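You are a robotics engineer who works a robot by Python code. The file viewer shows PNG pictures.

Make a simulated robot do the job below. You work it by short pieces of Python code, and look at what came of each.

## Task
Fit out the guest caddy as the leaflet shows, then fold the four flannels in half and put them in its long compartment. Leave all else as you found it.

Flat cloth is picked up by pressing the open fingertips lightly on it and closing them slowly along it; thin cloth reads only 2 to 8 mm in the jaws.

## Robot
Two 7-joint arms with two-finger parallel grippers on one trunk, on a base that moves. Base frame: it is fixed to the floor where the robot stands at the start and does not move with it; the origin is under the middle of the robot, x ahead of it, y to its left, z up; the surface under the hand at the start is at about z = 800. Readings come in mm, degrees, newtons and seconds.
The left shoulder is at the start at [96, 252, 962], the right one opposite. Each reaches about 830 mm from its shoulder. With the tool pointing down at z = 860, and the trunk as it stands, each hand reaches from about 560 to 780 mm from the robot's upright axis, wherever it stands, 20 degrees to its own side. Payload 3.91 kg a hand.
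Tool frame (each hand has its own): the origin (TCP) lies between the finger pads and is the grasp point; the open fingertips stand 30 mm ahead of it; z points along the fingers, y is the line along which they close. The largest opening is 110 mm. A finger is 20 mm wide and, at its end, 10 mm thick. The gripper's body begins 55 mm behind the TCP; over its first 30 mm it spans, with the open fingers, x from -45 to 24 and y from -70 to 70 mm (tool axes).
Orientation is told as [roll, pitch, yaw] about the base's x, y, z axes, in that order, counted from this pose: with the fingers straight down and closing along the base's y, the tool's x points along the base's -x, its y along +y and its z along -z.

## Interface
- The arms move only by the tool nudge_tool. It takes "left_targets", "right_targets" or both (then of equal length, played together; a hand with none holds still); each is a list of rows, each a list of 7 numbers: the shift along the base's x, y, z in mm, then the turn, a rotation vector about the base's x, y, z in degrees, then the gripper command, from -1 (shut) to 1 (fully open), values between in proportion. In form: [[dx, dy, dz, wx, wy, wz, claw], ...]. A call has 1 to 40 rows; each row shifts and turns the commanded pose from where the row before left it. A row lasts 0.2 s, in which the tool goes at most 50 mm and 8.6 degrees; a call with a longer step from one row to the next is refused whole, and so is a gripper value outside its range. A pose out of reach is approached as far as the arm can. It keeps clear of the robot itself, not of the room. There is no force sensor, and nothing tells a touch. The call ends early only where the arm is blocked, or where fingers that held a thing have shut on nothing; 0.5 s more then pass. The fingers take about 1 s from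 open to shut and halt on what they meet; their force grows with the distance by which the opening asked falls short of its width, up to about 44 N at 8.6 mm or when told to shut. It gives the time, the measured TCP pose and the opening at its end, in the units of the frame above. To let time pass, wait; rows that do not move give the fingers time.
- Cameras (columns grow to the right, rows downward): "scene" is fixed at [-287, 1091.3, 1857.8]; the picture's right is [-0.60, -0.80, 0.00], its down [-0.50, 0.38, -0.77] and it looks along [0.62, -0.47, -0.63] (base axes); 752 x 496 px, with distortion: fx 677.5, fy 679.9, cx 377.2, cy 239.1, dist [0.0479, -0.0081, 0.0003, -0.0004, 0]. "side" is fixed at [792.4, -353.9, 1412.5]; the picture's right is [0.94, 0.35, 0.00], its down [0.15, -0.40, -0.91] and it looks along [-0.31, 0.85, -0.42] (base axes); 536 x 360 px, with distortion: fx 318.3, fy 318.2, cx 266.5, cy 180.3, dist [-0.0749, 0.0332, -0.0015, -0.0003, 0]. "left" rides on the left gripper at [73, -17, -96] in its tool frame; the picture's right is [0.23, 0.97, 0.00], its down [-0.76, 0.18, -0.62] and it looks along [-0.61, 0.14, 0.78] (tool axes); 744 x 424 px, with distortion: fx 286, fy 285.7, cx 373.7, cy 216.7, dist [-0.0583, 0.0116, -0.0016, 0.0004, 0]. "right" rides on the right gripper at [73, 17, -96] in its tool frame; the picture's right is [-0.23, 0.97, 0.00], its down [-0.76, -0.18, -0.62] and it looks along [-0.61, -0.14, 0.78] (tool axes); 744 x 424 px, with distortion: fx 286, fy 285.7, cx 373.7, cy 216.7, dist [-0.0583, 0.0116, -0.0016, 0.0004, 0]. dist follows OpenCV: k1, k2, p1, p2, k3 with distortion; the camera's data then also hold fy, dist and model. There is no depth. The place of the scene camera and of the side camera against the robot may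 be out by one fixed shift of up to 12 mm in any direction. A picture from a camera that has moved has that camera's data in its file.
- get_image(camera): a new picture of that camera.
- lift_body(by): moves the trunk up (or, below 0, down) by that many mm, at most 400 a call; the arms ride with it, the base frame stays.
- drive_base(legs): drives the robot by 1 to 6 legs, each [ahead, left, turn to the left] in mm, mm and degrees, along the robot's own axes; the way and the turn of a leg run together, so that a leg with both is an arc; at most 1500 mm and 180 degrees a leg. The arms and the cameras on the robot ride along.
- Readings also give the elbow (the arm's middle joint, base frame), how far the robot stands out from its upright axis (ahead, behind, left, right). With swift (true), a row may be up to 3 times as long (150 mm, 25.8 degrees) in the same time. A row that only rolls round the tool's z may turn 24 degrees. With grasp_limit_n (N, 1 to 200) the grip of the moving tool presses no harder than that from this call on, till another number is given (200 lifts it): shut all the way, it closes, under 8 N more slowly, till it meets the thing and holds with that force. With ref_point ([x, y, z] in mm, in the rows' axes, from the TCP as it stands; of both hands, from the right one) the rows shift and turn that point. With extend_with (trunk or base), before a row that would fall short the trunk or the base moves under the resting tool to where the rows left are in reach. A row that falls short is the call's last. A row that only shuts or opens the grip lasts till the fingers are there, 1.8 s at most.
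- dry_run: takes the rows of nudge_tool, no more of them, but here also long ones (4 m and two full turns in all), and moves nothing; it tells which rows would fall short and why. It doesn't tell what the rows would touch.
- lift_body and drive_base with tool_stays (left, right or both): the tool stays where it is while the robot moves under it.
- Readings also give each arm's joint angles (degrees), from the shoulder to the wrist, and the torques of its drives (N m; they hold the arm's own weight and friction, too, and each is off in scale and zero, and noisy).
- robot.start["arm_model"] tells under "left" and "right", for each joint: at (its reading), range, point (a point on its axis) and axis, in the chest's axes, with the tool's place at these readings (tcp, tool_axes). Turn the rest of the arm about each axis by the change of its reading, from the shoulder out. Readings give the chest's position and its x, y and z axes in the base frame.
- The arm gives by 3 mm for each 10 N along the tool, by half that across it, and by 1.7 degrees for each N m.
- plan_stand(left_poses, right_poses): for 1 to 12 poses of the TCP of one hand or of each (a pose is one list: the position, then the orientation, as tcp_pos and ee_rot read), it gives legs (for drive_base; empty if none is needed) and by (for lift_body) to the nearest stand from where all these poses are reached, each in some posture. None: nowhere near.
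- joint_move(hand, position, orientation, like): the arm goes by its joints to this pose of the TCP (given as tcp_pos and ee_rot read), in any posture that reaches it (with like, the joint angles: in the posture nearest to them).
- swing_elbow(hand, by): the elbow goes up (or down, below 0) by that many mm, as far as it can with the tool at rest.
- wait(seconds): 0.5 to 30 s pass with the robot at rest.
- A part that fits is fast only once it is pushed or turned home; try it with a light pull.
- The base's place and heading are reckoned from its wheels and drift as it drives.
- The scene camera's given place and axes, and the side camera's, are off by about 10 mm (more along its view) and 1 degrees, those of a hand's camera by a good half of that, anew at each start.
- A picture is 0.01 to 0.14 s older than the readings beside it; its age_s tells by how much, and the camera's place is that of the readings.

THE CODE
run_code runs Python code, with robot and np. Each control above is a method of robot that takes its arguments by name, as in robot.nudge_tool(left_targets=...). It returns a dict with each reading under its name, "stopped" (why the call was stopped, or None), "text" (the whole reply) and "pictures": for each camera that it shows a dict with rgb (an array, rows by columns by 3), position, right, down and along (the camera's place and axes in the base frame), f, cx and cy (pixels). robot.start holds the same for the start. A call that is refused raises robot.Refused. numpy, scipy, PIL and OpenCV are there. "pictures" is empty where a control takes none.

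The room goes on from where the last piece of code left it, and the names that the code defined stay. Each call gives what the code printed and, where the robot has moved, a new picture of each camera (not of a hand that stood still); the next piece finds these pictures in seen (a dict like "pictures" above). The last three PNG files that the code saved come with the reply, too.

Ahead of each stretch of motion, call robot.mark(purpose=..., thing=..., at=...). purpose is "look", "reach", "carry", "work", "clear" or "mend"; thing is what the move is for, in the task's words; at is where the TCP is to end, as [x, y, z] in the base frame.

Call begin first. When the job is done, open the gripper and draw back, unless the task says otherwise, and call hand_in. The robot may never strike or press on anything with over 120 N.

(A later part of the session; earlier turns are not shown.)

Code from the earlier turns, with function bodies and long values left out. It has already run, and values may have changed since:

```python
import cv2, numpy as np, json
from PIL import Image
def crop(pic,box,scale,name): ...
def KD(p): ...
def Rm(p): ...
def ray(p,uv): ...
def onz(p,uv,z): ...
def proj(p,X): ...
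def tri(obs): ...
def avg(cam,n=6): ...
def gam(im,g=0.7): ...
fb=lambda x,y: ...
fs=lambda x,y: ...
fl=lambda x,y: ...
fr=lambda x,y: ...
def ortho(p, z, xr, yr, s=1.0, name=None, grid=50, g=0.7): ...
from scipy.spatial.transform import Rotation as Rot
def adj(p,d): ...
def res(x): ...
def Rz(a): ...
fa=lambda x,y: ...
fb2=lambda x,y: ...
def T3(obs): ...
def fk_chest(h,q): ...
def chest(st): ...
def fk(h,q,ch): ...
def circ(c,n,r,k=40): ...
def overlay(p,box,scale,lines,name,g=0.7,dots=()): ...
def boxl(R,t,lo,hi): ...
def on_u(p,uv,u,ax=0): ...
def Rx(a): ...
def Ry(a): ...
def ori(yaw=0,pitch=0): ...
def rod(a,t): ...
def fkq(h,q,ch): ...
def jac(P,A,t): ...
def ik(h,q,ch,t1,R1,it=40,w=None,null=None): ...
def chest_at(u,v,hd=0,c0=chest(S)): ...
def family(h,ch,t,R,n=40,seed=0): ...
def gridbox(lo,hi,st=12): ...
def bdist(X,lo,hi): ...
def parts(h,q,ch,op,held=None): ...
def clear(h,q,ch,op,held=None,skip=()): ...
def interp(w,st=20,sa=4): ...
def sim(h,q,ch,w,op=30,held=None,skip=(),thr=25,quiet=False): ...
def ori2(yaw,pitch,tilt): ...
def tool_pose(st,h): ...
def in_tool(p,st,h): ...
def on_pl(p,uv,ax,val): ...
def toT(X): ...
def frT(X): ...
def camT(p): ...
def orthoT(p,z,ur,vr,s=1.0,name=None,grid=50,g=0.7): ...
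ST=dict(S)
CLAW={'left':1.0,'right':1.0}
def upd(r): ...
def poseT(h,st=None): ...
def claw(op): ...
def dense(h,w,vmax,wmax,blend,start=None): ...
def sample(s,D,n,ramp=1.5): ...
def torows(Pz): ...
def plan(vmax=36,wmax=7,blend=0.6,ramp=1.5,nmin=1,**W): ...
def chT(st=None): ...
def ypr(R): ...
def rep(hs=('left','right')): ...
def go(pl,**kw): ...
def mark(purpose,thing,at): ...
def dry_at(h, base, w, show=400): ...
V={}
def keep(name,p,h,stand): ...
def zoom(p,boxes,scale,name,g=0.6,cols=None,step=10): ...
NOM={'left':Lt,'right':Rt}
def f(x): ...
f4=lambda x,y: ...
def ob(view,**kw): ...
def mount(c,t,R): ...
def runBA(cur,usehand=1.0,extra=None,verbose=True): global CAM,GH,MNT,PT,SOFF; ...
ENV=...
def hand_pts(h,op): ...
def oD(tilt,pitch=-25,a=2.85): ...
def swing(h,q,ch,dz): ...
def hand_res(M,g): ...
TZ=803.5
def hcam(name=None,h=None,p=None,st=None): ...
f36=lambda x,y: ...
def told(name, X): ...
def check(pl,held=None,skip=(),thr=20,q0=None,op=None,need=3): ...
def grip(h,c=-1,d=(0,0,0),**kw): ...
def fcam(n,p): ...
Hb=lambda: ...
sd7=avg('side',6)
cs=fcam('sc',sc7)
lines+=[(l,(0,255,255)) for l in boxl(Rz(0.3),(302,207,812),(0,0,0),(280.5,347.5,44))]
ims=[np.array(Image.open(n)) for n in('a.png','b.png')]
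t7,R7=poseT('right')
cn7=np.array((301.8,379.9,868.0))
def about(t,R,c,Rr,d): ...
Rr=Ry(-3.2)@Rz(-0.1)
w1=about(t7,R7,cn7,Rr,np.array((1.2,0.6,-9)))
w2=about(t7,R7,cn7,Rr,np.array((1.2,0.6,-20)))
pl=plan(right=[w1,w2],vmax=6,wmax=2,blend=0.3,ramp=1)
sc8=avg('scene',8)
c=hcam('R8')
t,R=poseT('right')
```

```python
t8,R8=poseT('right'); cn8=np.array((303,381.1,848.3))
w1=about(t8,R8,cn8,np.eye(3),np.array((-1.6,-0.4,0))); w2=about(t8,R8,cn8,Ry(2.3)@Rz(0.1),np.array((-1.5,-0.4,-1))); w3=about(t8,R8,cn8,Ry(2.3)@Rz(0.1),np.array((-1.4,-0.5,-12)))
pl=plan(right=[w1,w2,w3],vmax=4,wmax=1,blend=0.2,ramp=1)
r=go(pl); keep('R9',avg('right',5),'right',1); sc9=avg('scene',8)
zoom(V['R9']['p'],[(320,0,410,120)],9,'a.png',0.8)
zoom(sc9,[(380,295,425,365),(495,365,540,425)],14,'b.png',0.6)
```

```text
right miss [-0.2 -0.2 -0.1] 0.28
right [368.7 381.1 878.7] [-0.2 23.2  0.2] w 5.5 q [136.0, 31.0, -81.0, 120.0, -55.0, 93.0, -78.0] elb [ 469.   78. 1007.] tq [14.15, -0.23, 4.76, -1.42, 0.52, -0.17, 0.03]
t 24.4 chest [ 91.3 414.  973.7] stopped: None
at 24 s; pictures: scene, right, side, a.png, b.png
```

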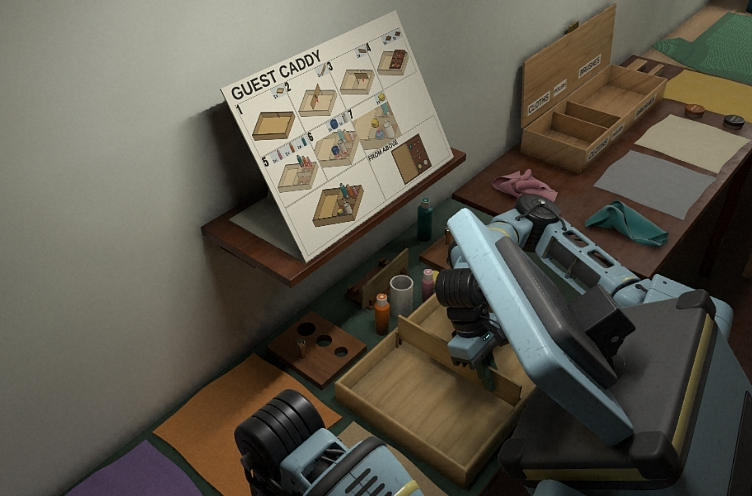

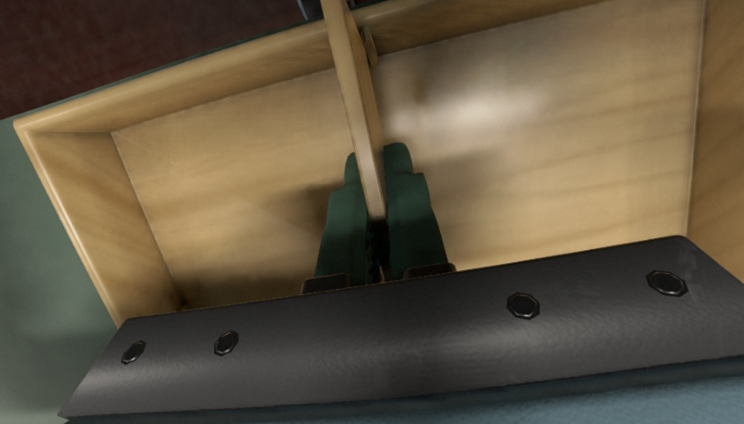

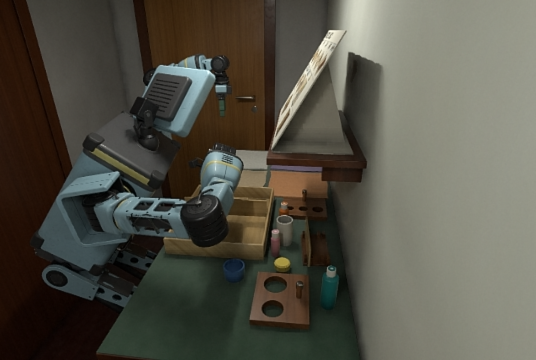

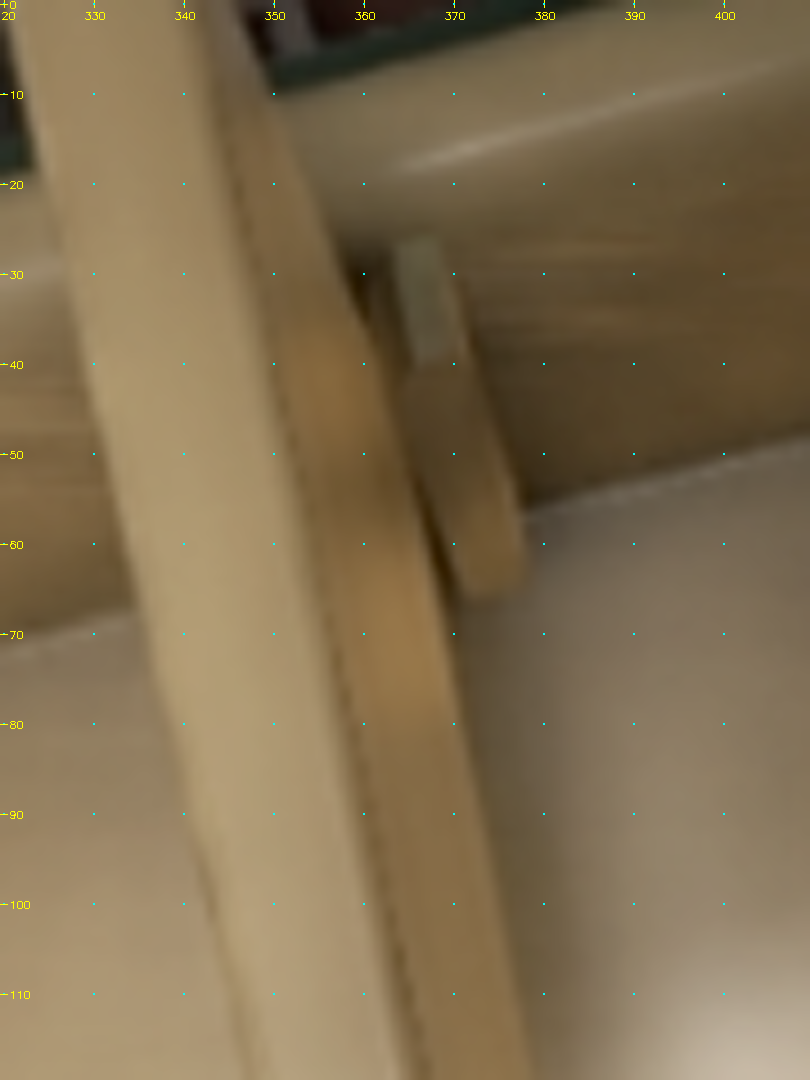

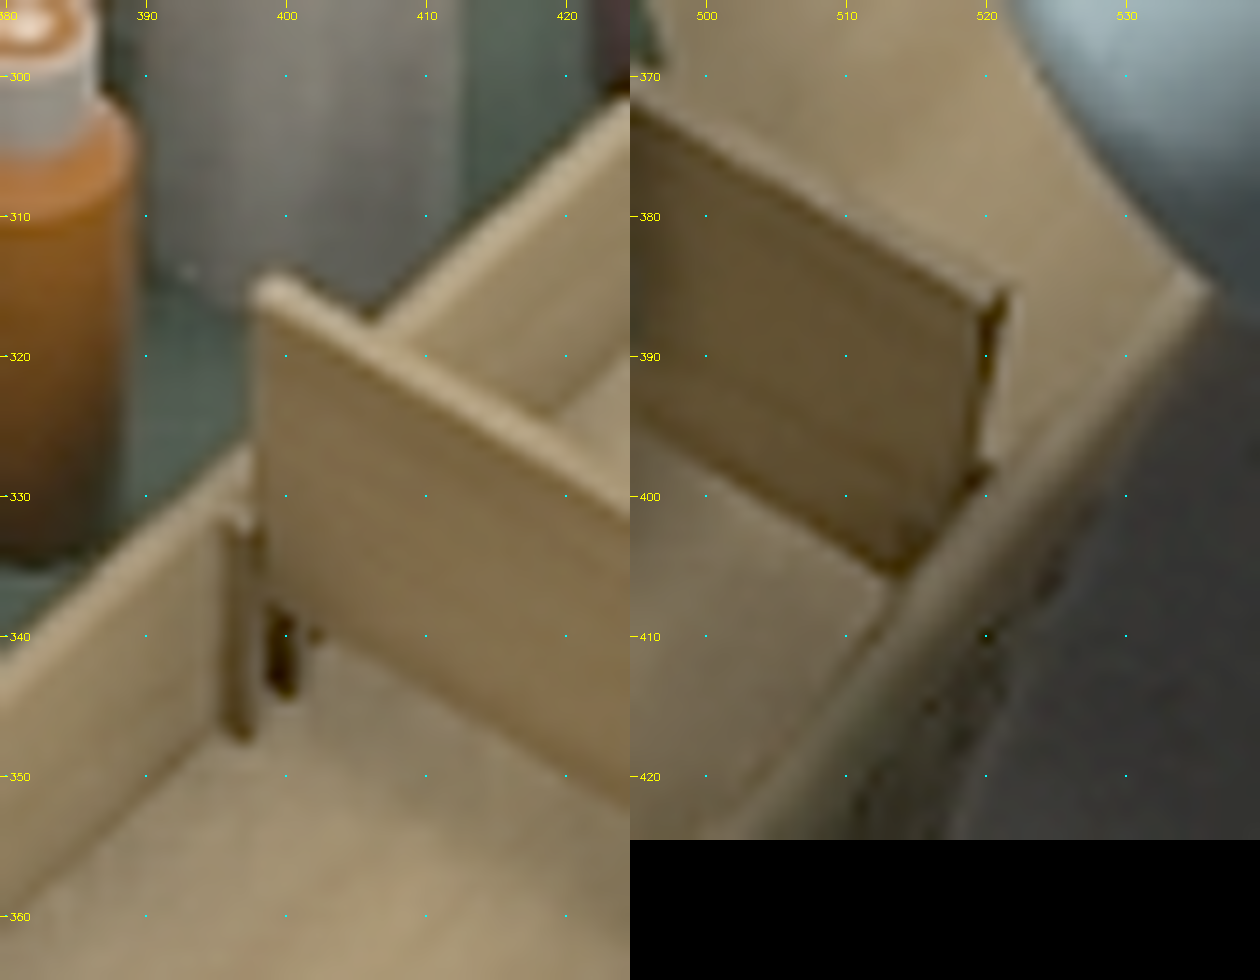

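```python
t,R=poseT('right')
pl=plan(right=[(t+(0.3,-0.2,-26.5),R)],vmax=9,ramp=1.5)
r=go(pl); keep('R10',avg('right',5),'right',1); sc10=avg('scene',8)
zoom(V['R10']['p'],[(320,0,410,120)],9,'a.png',0.8)
zoom(sc10,[(380,305,425,365),(495,365,540,425)],14,'b.png',0.6)
```

```text
right miss [1.  0.7 0.7] 0.22
right [370.  381.6 852.9] [-0.1 23.4  0.2] w 5.5 q [133.0, 31.0, -83.0, 121.0, -58.0, 92.0, -78.0] elb [471.  77. 991.] tq [13.38, -0.62, 4.63, -0.57, 0.48, -0.08, -0.02]
t 25.6 chest [ 91.4 414.  973.7] stopped: None
at 26 s; pictures: scene, right, side, a.png, b.png
```

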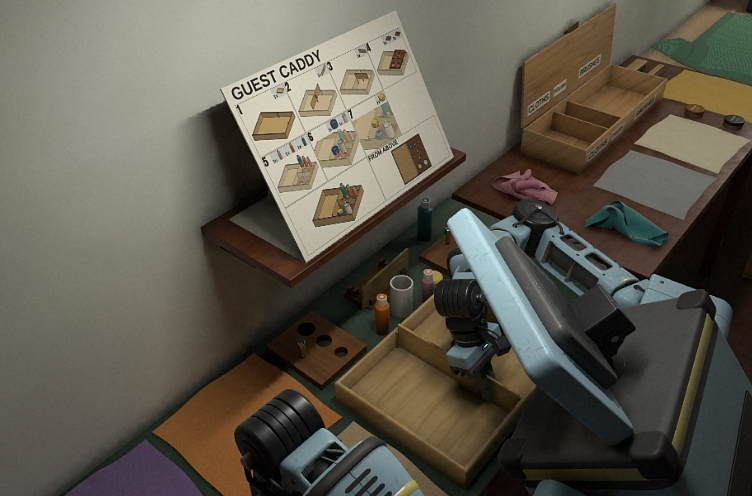

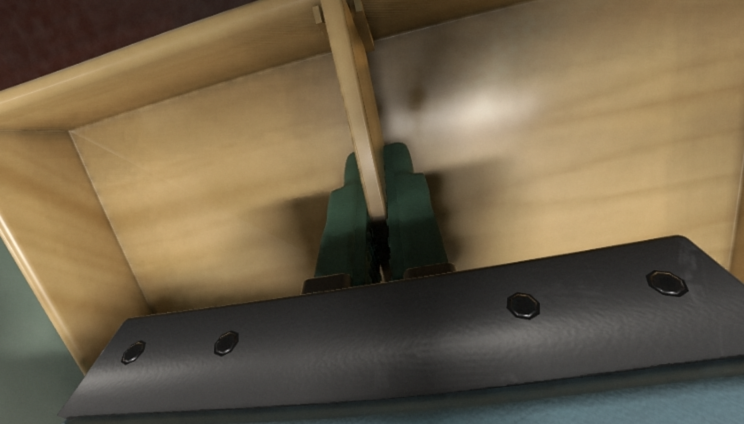

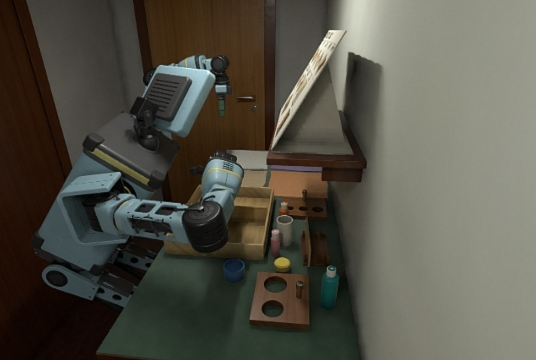

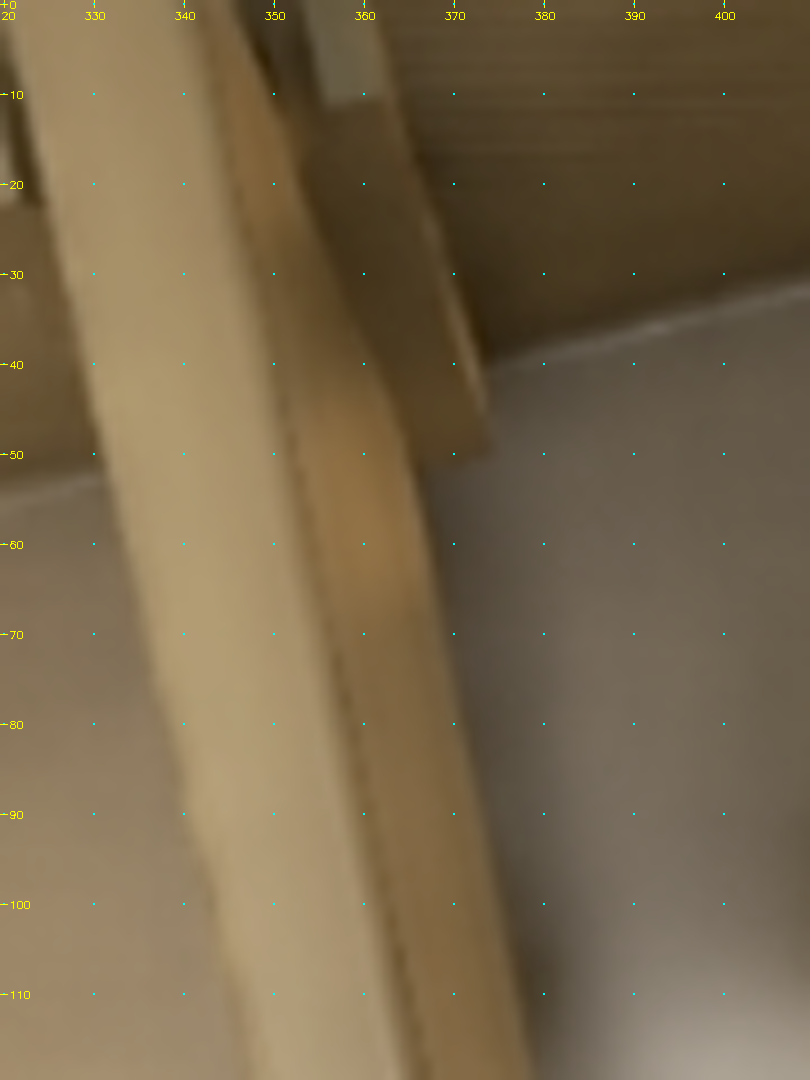

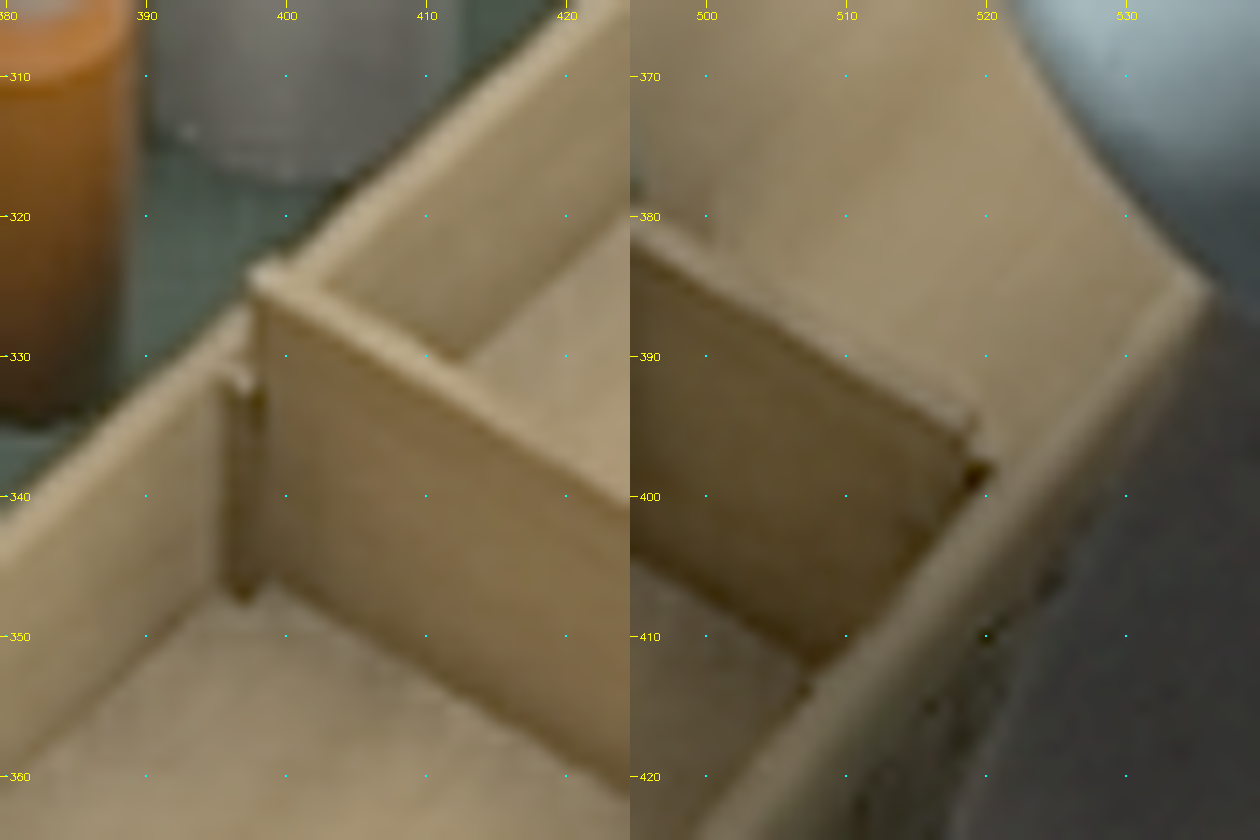

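```python
t,R=poseT('right')
mark('work','long divider',t+(0,0,-3))
pl=plan(right=[(t+(-0.5,-0.4,-3.5),R)],vmax=3,ramp=1)
r=go(pl); keep('R11',avg('right',5),'right',1); sc11=avg('scene',8)
a=np.hstack([V['R10']['p']['rgb'][0:120,290:410],V['R11']['p']['rgb'][0:120,290:410]]); crop(gam(a),(0,0,240,120),7,'a.png')
a=np.hstack([sc10['rgb'][310:420,385:535],sc11['rgb'][310:420,385:535]]); crop(gam(a),(0,0,300,110),6,'b.png')
```

```text
right miss [0.5 0.1 3.2] 0.22
right [370.  381.3 852.6] [ 0.  23.6  0.2] w 5.5 q [132.0, 31.0, -83.0, 121.0, -58.0, 92.0, -78.0] elb [471.  76. 989.] tq [11.17, -1.12, 2.48, 0.56, -0.38, 0.06, -0.01]
t 26.4 chest [ 91.2 414.1 973.8] stopped: None
at 26 s; pictures: scene, side, a.png, b.png
```

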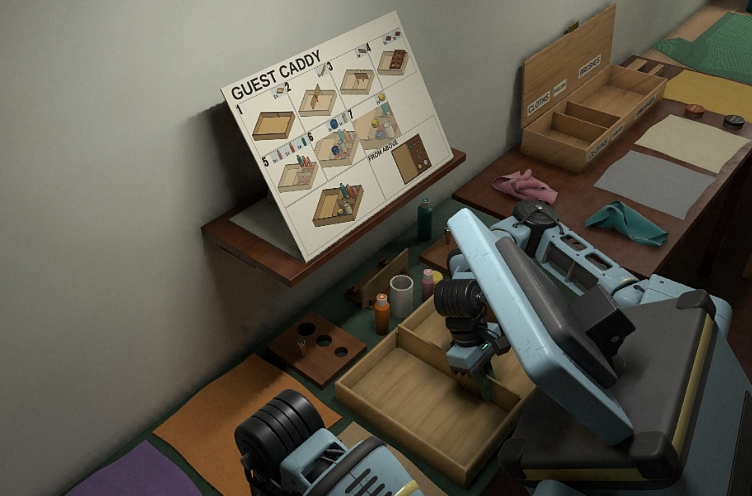

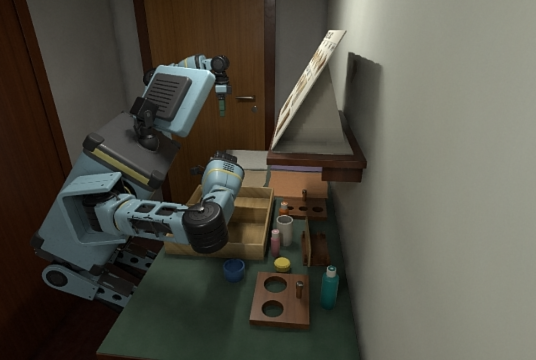

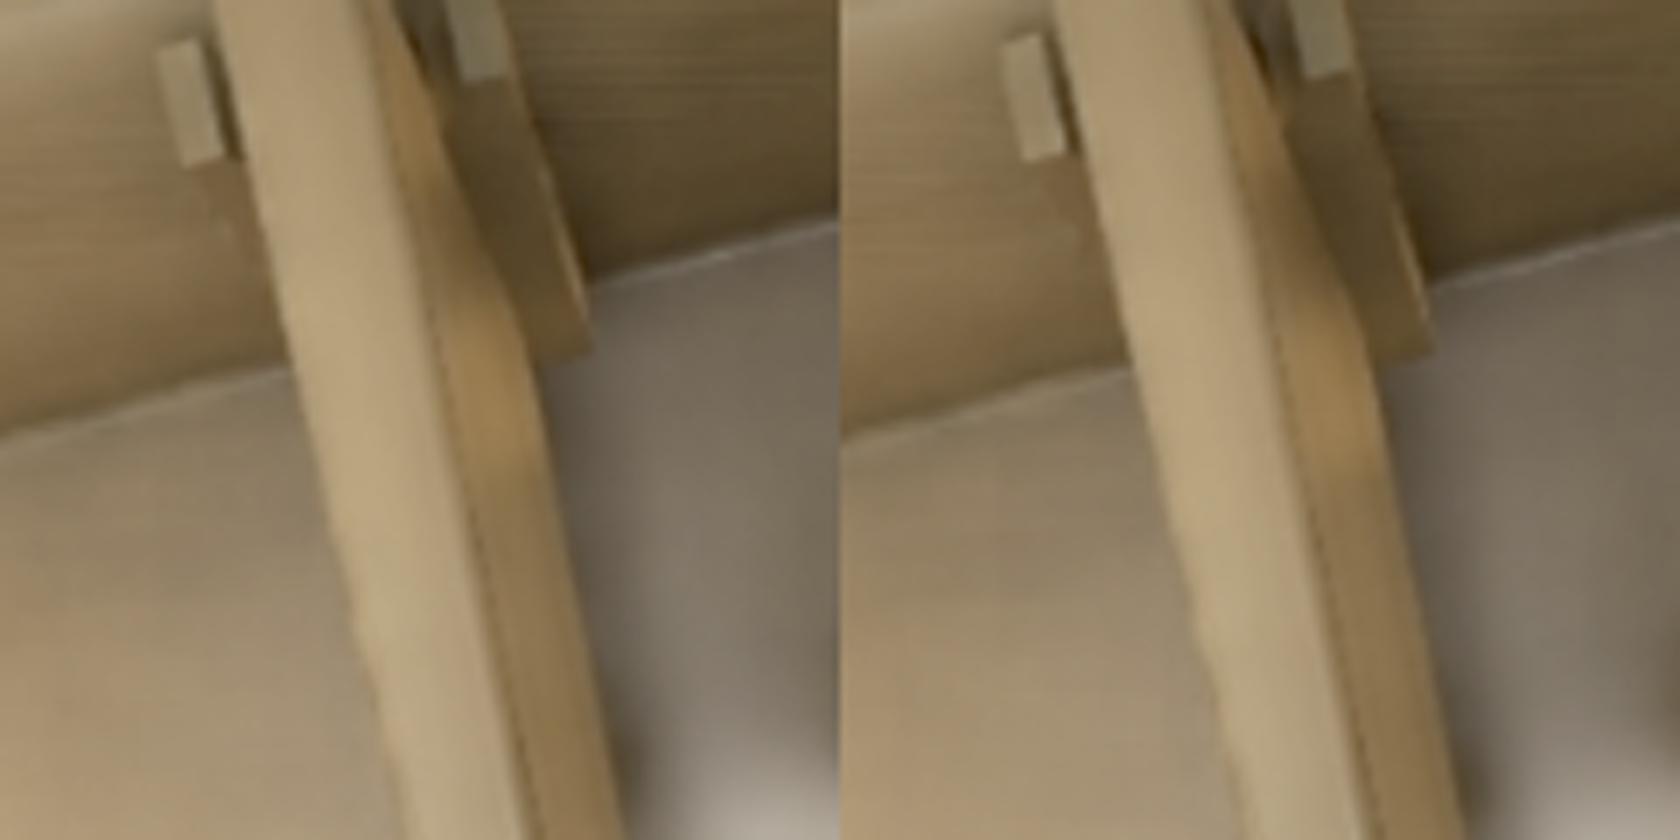

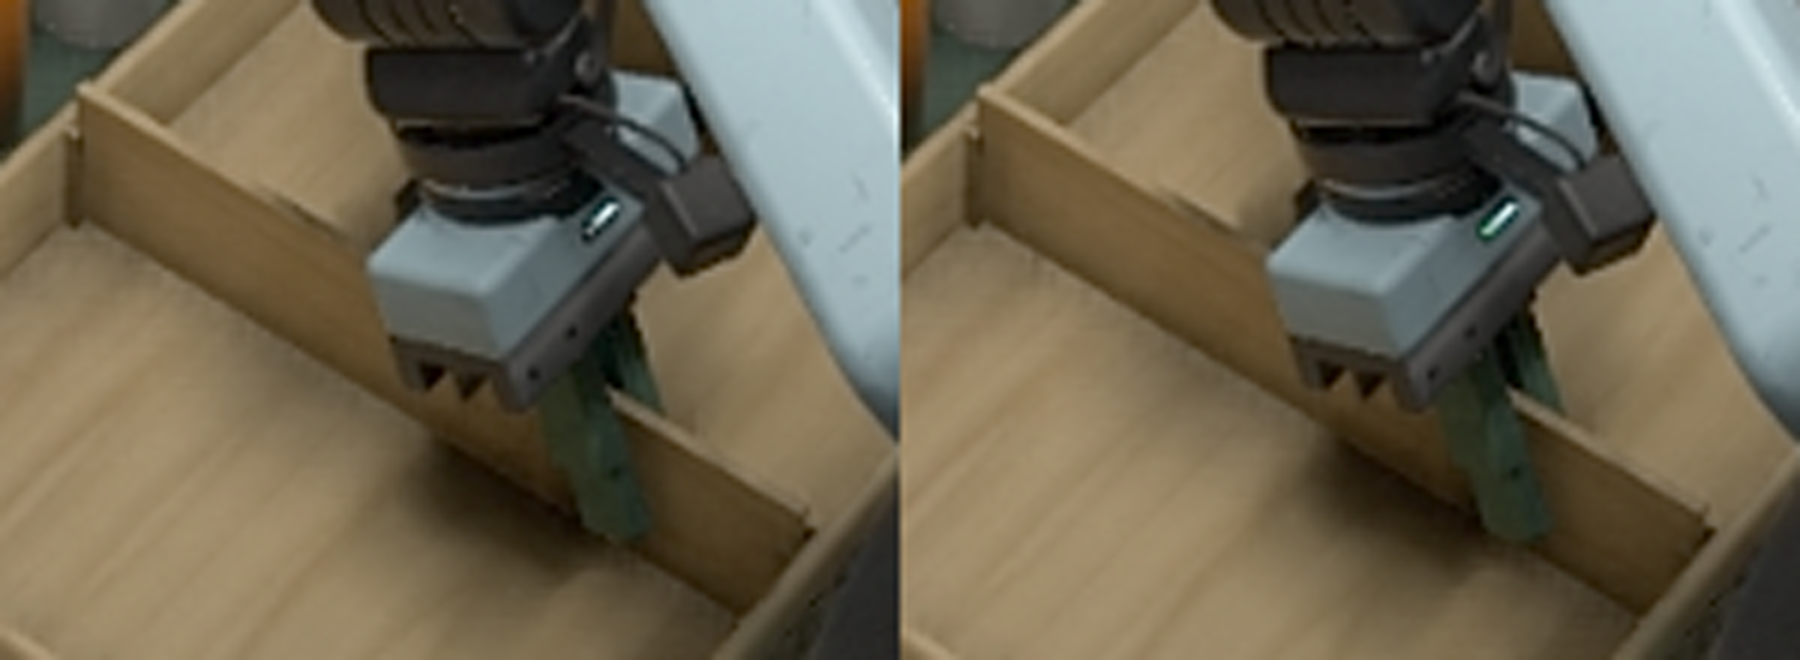

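```python
ENV['longIn']=((302,378,TZ),(582,385,871)); ENV['short']=((714.5,176,TZ),(724,346,871))
ENV['stand']=((698,190,TZ),(778,328,811)); ENV['blk1']=((705,298,TZ),(727,317,827))
aS=2.9
def oS(tilt,p=-20): return oD(tilt,p,aS)
t,R=poseT('right')
win=[(t+(0,0,2),R,26),(t+(0,0,62),R,26),((450,350,955),ori(-45,-22),28),((560,295,968),oS(26)),((650,280,950),oS(36)),((697,278,925),oS(32),30)]
wdn=[((711,278,895),oS(20)),((717.5,278,875),oS(8)),((719,278,860),oS(2),26)]
pl=plan(right=win+wdn,vmax=30); check(pl,thr=18)
```

```text
right 27 rows; q [136.  37. -90.  65. -71.  83. -55.] err0 elbz [989, 1009, 1026, 1033, 1040, 1045, 1046, 1046, 1044, 1036, 1025, 1017, 1011, 1002, 1000] {'finger/table': (17, 0), 'finger/tumbler': (6, 23), 'finger/short': (7, 26), 'finger/longIn': (-3, 0), 'finger/stand': (16, 27), 'finger/blk1': (7, 27), 'body/longIn': (13, 0), 'drum/shelf': (3, 21), 'drum/brR': (11, 26), 'drum/leaf1': (17, 21), 'fore/shelf': (7, 23)}
dry: every row is in reach | TOO CLOSE
at 26 s; pictures: scene, side
```

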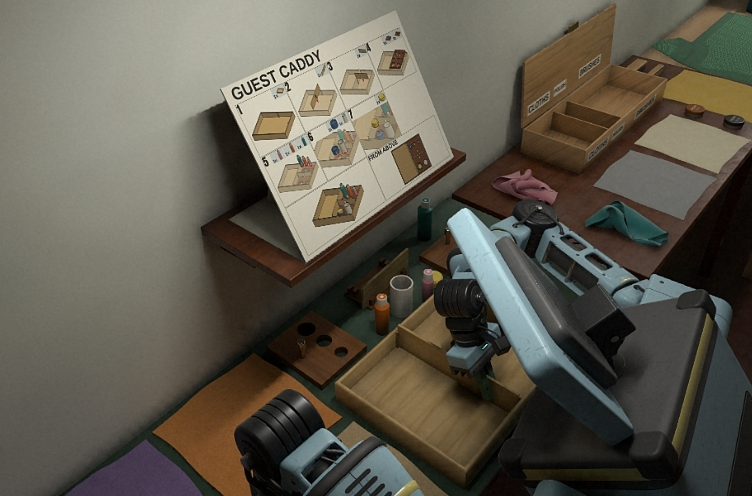

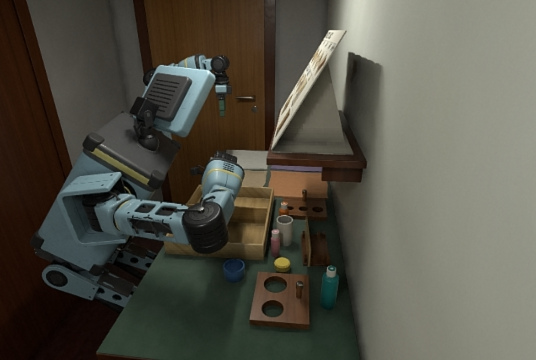

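```python
def oS(tilt,p=-23): return oD(tilt,p,aS)
t,R=poseT('right')
win=[(t+(0,0,62),R),((450,350,950),ori(-45,-23)),((555,295,955),oS(30)),((645,280,940),oS(43)),((695,279,920),oS(38))]
wdn=[((710,279,895),oS(24)),((717,279,875),oS(9)),((719,279,860),oS(2.5))]
CLAW['right']=claw(26)
pl=plan(right=win+wdn,vmax=30); ok=check(pl,thr=18)
CLAW['right']=-1
pl=None
if ok:
    mark('clear','long divider',t+(0,0,62))
    r=upd(robot.nudge_tool(right_targets=[[0,0,2.5,0,0,0,claw(15)],[0,0,0,0,0,0,claw(26)]])); CLAW['right']=claw(26); rep(['right'])
    pl=plan(right=win,vmax=32)
    if check(pl):
        mark('reach','short divider',(719,279,860)); r=go(pl); keep('R12',avg('right',4),'right',1)
```

```text
right 28 rows; q [135.  38. -89.  66. -69.  81. -55.] err0 elbz [989, 1009, 1025, 1031, 1036, 1040, 1039, 1036, 1032, 1023, 1011, 1006, 1005, 1002, 996, 996] {'finger/table': (17, 0), 'finger/tumbler': (4, 21), 'finger/short': (4, 25), 'finger/longIn': (9, 2), 'finger/stand': (16, 28), 'finger/blk1': (8, 28), 'body/longIn': (13, 0), 'drum/brR': (11, 26)}
dry: every row is in reach | clear
right [368.9 380.5 850.9] [-0.  22.9  0.7] w 26.4 q [133.0, 31.0, -83.0, 121.0, -59.0, 92.0, -78.0] elb [471.  77. 990.] tq [14.64, -1.29, 4.96, -0.85, 0.54, -0.06, 0.06]
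t 27.2 chest [ 91.3 414.  973.6] stopped: None
right 22 rows; q [139.  54. -89. 102. -98.  58. -39.] err0 elbz [989, 1010, 1026, 1031, 1037, 1040, 1039, 1035, 1031, 1020, 1009, 1005, 1005] {'finger/table': (15, 0), 'finger/tumbler': (7, 20), 'finger/short': (19, 22), 'finger/longIn': (8, 0), 'body/longIn': (13, 0)}
dry: every row is in reach | clear
right miss [ 0.3 -0.1  0.2] 0.19
right [695.3 278.9 920.2] [ 40.4  18.1 -72.5] w 26.4 q [139.0, 54.0, -89.0, 102.0, -98.0, 58.0, -39.0] elb [ 406.  -43. 1006.] tq [15.35, -2.15, 5.84, -0.76, -0.35, -0.8, 0.08]
t 32.0 chest [ 90.9 414.1 975.6] stopped: None
at 32 s; pictures: scene, right, side
```

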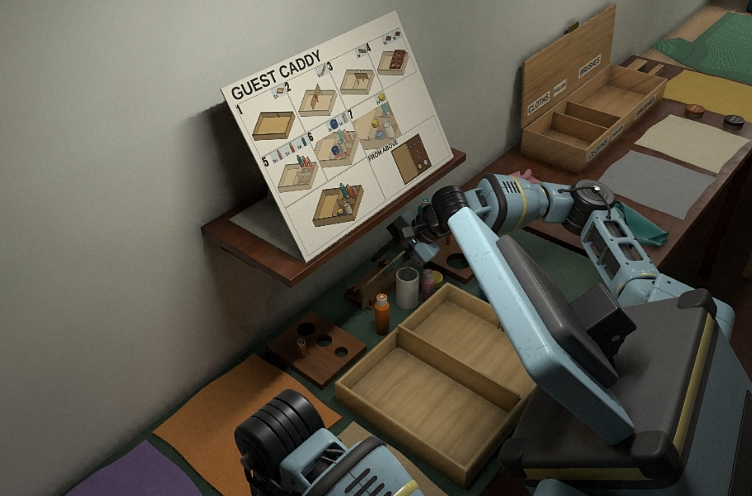

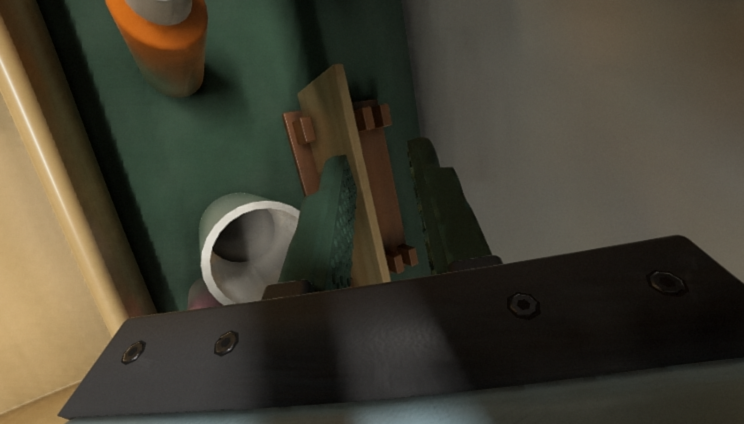

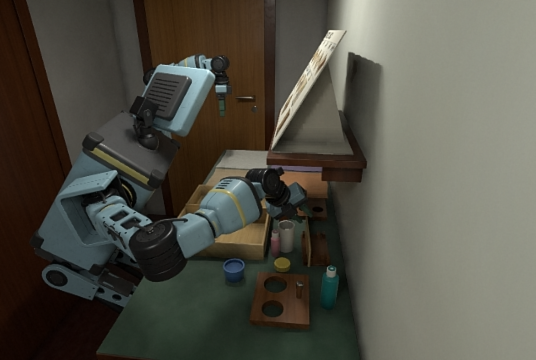

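```python
sc12=avg('scene',6); sd12=avg('side',6)
a=np.hstack([sc11['rgb'][230:340,350:460],sc12['rgb'][230:340,350:460]]); crop(gam(a,0.55),(0,0,220,110),8,'a.png')
a=np.hstack([sd7['rgb'][180:290,250:340],sd12['rgb'][180:290,250:340]]); crop(gam(a,0.6),(0,0,180,110),9,'b.png')
zoom(V['R12']['p'],[(150,40,450,330)],4,'c.png',0.55,step=20)
```

```text
at 32 s; pictures: a.png, b.png, c.png
```

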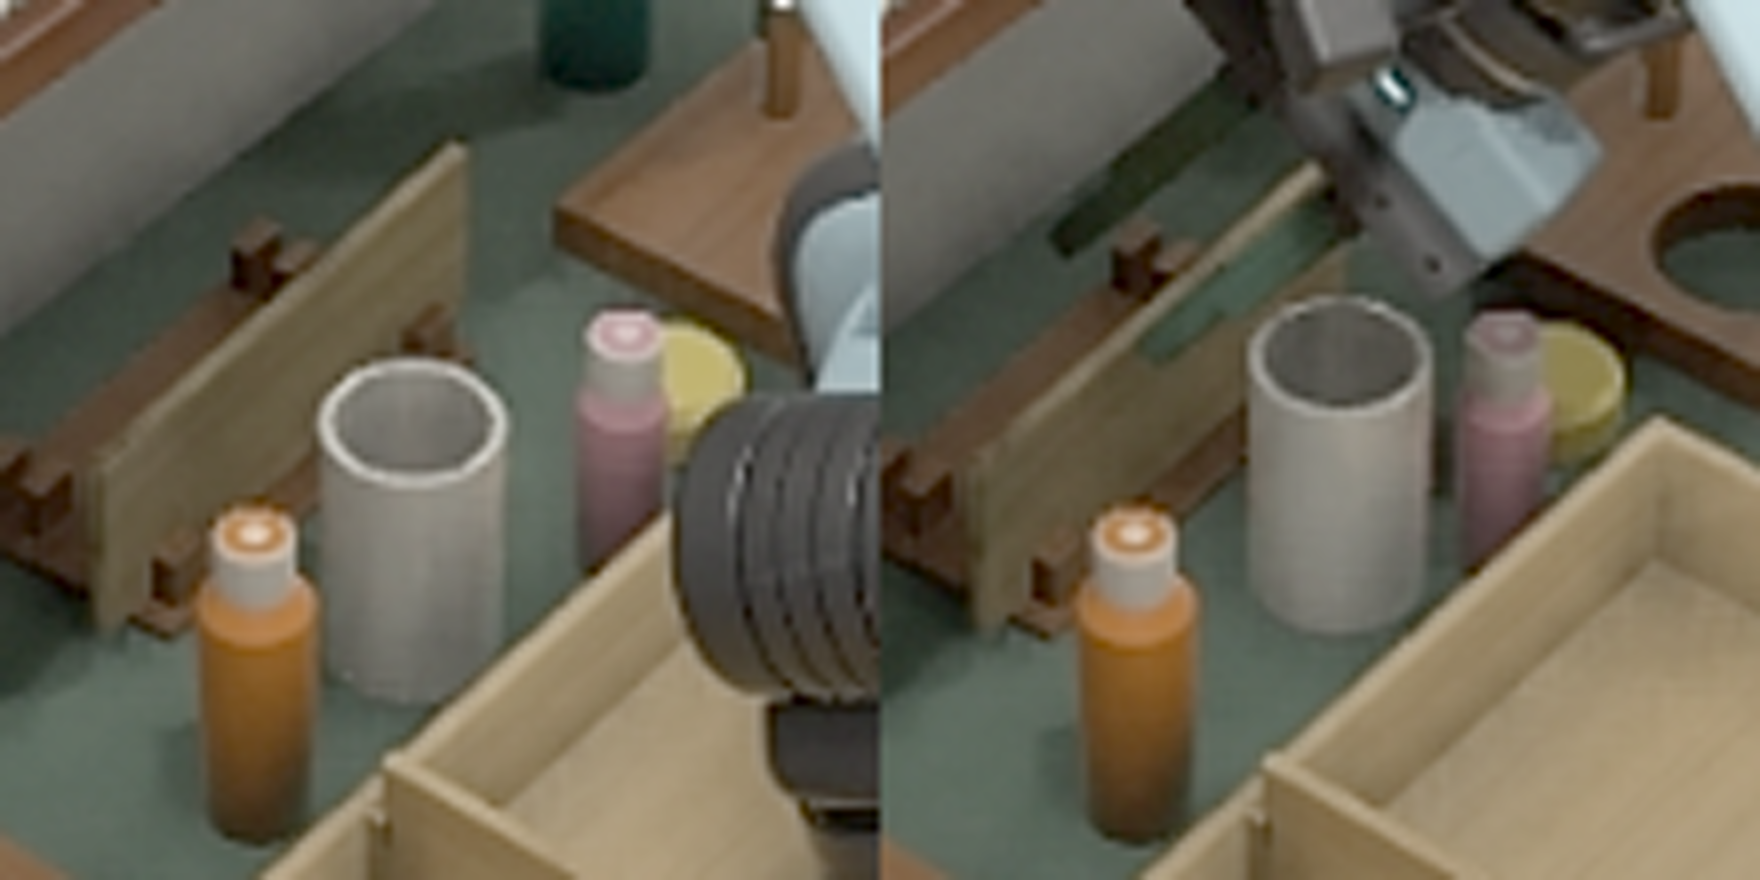

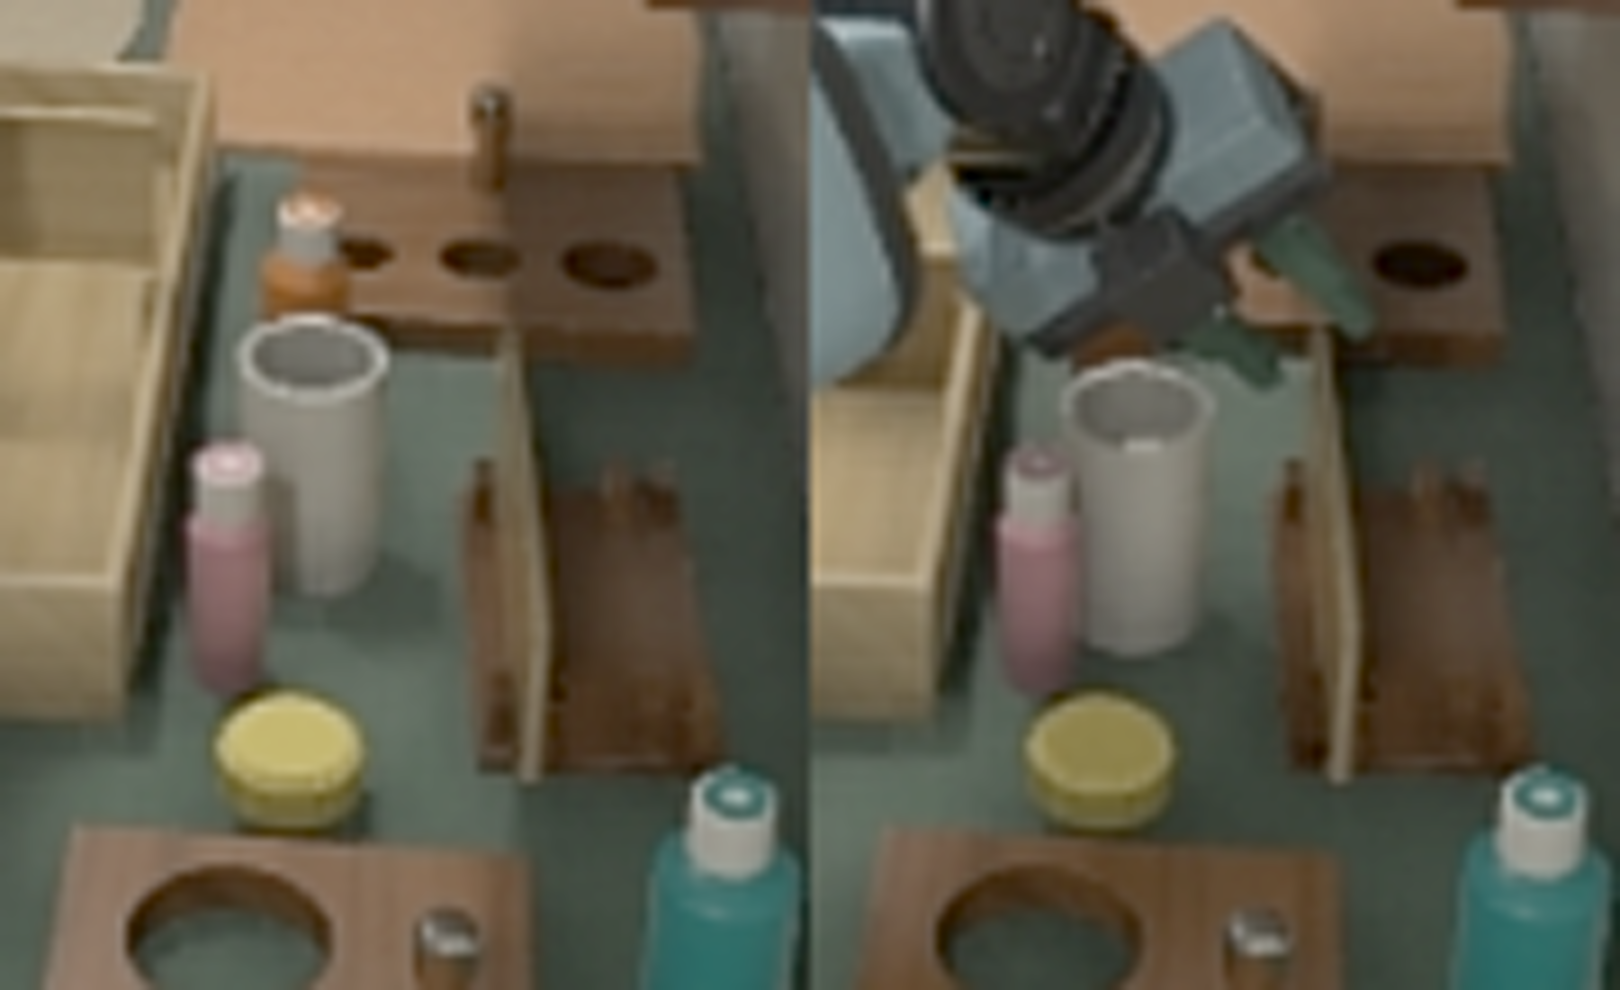

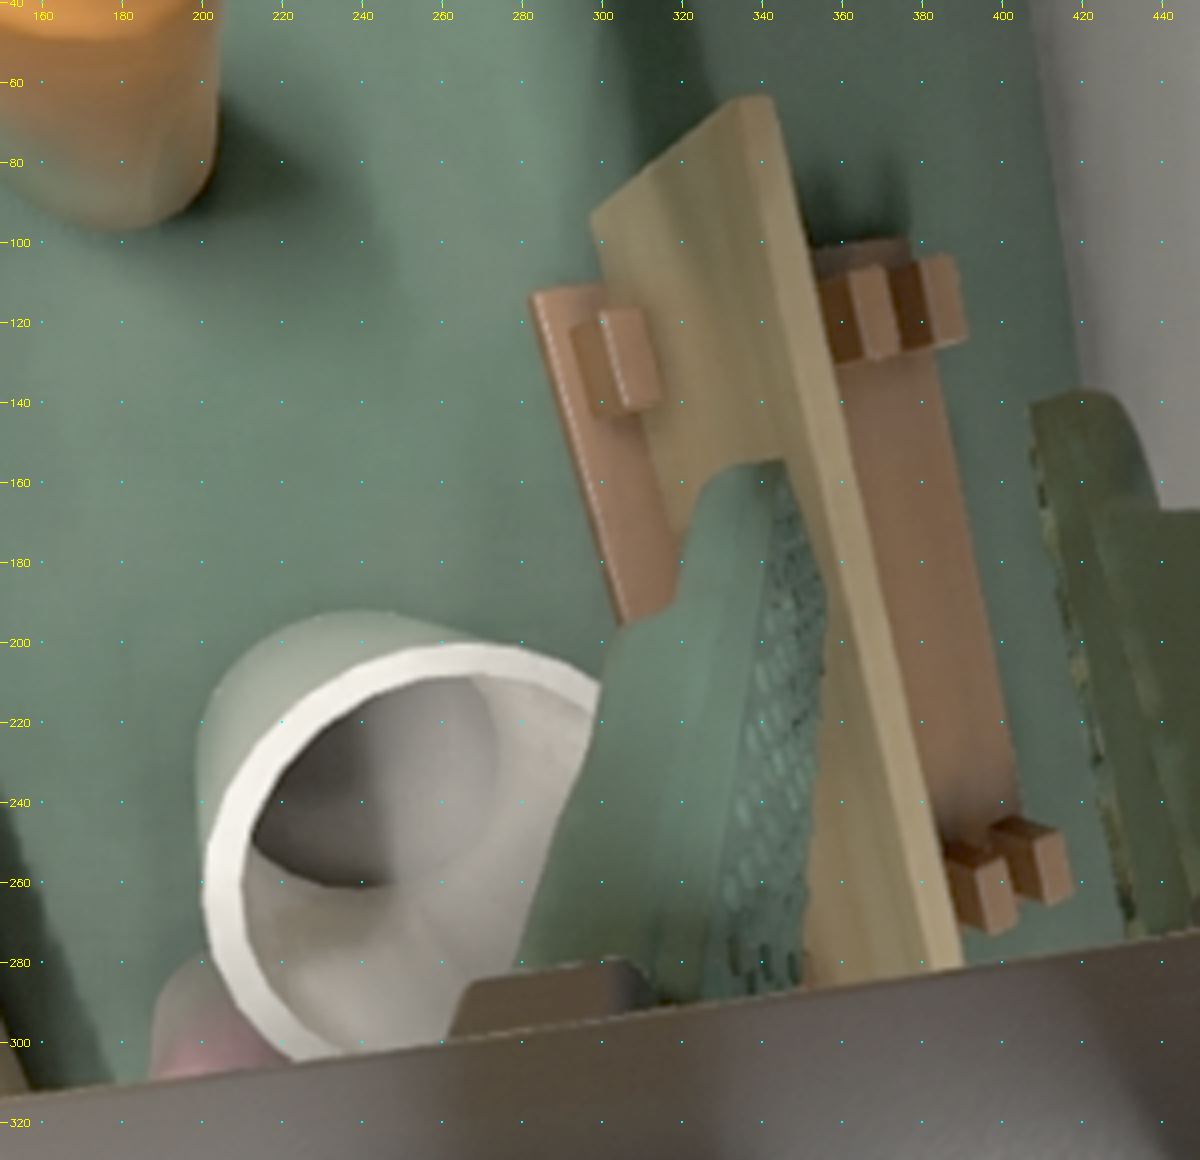

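```python
cs=fcam('sc',sc12); cd=fcam('sd',sd12); c=hcam('R12')
print('tumbler',tri([(cs,(350+(1340-880)/8-.4,230+353/8-.4)),(cd,(250+(1137-810)/9-.45,180+404/9-.45))]),'was',tri([(cs,(350+414/8-.4,230+421/8-.4)),(cd,(250+314/9-.45,180+357/9-.45))]))
def fitcirc(P):
    A=np.c_[2*P[:,:2],np.ones(len(P))]; s=np.linalg.lstsq(A,(P[:,:2]**2).sum(1),rcond=None)[0]; return s[:2].round(1),round(float(np.sqrt(s[2]+s[0]**2+s[1]**2)),1)
for z in(887,889): print(fitcirc(onz(c,[(299,210.5),(283,202.8),(265,200),(240,206),(215,226),(200.3,262),(207,287),(222,303.5)],z)))
print('short top',onz(c,[(333,63.6),(342,63),(382,282),(390,281)],871).round(1),'bottom',onz(c,[(296.8,93.5),(318,178)],811).round(1))
print('block top',onz(c,[(299.3,117.5),(309,116.5),(305,142.5),(315,140.5)],827).round(1))
# finger thickness from the picture (far finger, its +x face)
print(on_pl(MNT['right'],[(407,140.5),(429,139),(439,166),(452,167.5),(470,215),(493,255)],0,10).round(1))
def hand_pts(h,op):
    f=np.r_[gridbox((-10,op/2,15),(10,op/2+10,30),7),gridbox((-10,op/2,-15),(10,op/2+15,15),8),gridbox((-11,op/2,-55),(11,op/2+18,-15),10)]
    return {'finger':np.r_[f,f*[1,-1,1]],'body':np.r_[gridbox((-23,-55,-110),(23,55,-54)),gridbox((-45,-22,-115),(-24,22,-55))],
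            'cam':gridbox((-22,-22,-26),(22,22,3))@Rm(NOM[h])+NOM[h]['position']}
_bd=bdist
def bdist(X,lo,hi):
    if len(hi)==2:   # upright cylinder: lo=(u,v,z0), hi=(r,z1)
        d=np.c_[np.hypot(X[:,0]-lo[0],X[:,1]-lo[1])-hi[0],np.maximum(lo[2]-X[:,2],X[:,2]-hi[1])]
        return np.linalg.norm(np.maximum(d,0),axis=1)+np.minimum(d.max(1),0)
    return _bd(X,lo,hi)
```

```text
tumbler (array([650.7, 263.3, 887.4]), [0.3, 0.3]) was (array([644.5, 292.1, 886.7]), [0.3, 0.3])
(array([654.8, 263. ]), 24.6)
(array([654.5, 263.6]), 24.2)
short top [[712.  344.8 871. ]
 [717.2 345.1 871. ]
 [717.2 220.5 871. ]
 [723.  218.7 871. ]] bottom [[712.  345.  811. ]
 [714.2 285.8 811. ]]
block top [[704.3 326.8 827. ]
 [710.9 326.7 827. ]
 [704.5 311.  827. ]
 [711.5 311.3 827. ]]
[[ 10.   14.1  28.8]
 [ 10.   23.1  25.7]
 [ 10.   23.    2.5]
 [ 10.   27.1  -0.2]
 [ 10.   26.3 -26.3]
 [ 10.   27.6 -41.7]]
at 32 s; pictures: none, as the robot has not moved
```

```python
def hand_pts(h,op):
    f=np.r_[gridbox((-10,op/2,3),(10,op/2+10.5,30),6),gridbox((-10,op/2,-55),(10,op/2+15,3),7)]
    return {'finger':np.r_[f,f*[1,-1,1]],'body':np.r_[gridbox((-23,-55,-110),(23,55,-54)),gridbox((-45,-22,-115),(-24,22,-55))],
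            'cam':gridbox((-22,-22,-26),(22,22,3))@Rm(NOM[h])+NOM[h]['position']}
ENV.update({'tumbler':((654,263.5,TZ),(25.5,888)),'pink':((623,227.5,TZ),(12.5,888)),'orange':((641,365,TZ),(15,903)),'teal':((766,49,TZ),(18,917)),'dish':((518,127,TZ),(29,838)),'soap':((646,172,TZ),(22,821)),
 'short':((714.5,176,TZ),(721,346,871)),'blk1':((703,310,TZ),(727,328,827))})
def sub(Pz,n=3):
    out=[Pz[0]]
    for a,b in zip(Pz[:-1],Pz[1:]):
        rv=Rot.from_matrix(b[1]@a[1].T).as_rotvec()
        out+=[(a[0]+(b[0]-a[0])*k/n,Rot.from_rotvec(rv*k/n).as_matrix()@a[1],a[2]+(b[2]-a[2])*k/n) for k in range(1,n+1)]
    return out
def check(pl,held=None,skip=(),thr=20,q0=None,op=None,need=4,dry=True):
    ok=True
    for h,Pz in pl.items():
        q=np.array(q0 if q0 is not None else ST[h+'_joint angles'],float); ch=chT(); mn={}; em=0; ez=[]
        for i,(t,R,c) in enumerate(sub(Pz)):
            q,e=ik(h,q,ch,t,R); em=max(em,e); ez.append(int(fkq(h,q,ch)[0][3][2]))
            hd=held.get(h) if isinstance(held,dict) else held
            for k,v in clear(h,q,ch,op or (c+1)*55,hd,skip).items():
                if v<mn.get(k,(1e9,))[0]: mn[k]=(v,round(i/3,1))
        print(h,len(Pz)-1,'rows; q',q.round(0),'err%.0f'%em,'elbz',ez[::9]+ez[-1:],{'%s/%s'%k:(int(v[0]),v[1]) for k,v in mn.items() if v[0]<thr})
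        for k,v in mn.items():
            if v[0]<(need if k[0] in('finger','body','held','cam') else 10): ok=False
    if not dry: return ok
    r=robot.dry_run(**{h+'_targets':torows(Pz) for h,Pz in pl.items()}); print('dry:',r['text'][:500],'| clear' if ok else '| TOO CLOSE')
    return ok and r['text'].startswith('every row')
ch=chT(); q=np.array(ST['right_joint angles'])
for z in(915,905,895,885,875,865,855):
    best=[]
    for ph in range(2,40,4):
        qq,e=ik('right',q,ch,np.array((712,281,z)),oS(ph))
        for u in np.arange(700,724,2.):
            qq,e=ik('right',qq,ch,np.array((u,281,z)),oS(ph)); r=clear('right',qq,ch,28,skip=('table','stand','blk1','wall','side','cadF','cadN','cadL','cadR','rack3','rack2','knob2','knob3','dish','teal','longIn','leaf2','brL'))
            sc_={k:v*(1.4 if k[1]=='short' else 0.8 if k[0] in('drum','fore') else 1) for k,v in r.items()}; k=min(sc_,key=sc_.get); best.append((round(sc_[k],1),u,ph,k))
    print(z,sorted(best)[::-1][:3])
```

```text
915 [(np.float64(11.6), np.float64(710.0), 30, ('fore', 'shelf')), (np.float64(11.0), np.float64(708.0), 34, ('finger', 'tumbler')), (np.float64(10.8), np.float64(712.0), 30, ('fore', 'shelf'))]
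905 [(np.float64(5.8), np.float64(710.0), 22, ('fore', 'shelf')), (np.float64(5.7), np.float64(708.0), 22, ('finger', 'tumbler')), (np.float64(5.3), np.float64(712.0), 22, ('finger', 'short'))]
895 [(np.float64(6.5), np.float64(714.0), 14, ('fore', 'shelf')), (np.float64(6.4), np.float64(716.0), 14, ('finger', 'short')), (np.float64(5.9), np.float64(714.0), 18, ('finger', 'short'))]
885 [(np.float64(6.4), np.float64(716.0), 14, ('finger', 'short')), (np.float64(5.3), np.float64(714.0), 10, ('drum', 'brR')), (np.float64(4.6), np.float64(714.0), 14, ('finger', 'tumbler'))]
875 [(np.float64(6.9), np.float64(718.0), 10, ('finger', 'short')), (np.float64(6.7), np.float64(722.0), 2, ('drum', 'brR')), (np.float64(6.6), np.float64(720.0), 2, ('drum', 'brR'))]
865 [(np.float64(10.5), np.float64(720.0), 2, ('finger', 'short')), (np.float64(9.5), np.float64(718.0), 2, ('finger', 'tumbler')), (np.float64(7.8), np.float64(718.0), 6, ('finger', 'tumbler'))]
855 [(np.float64(7.7), np.float64(722.0), 2, ('finger', 'short')), (np.float64(7.3), np.float64(720.0), 2, ('body', 'tumbler')), (np.float64(6.9), np.float64(718.0), 2, ('body', 'tumbler'))]
at 32 s; pictures: none, as the robot has not moved
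```

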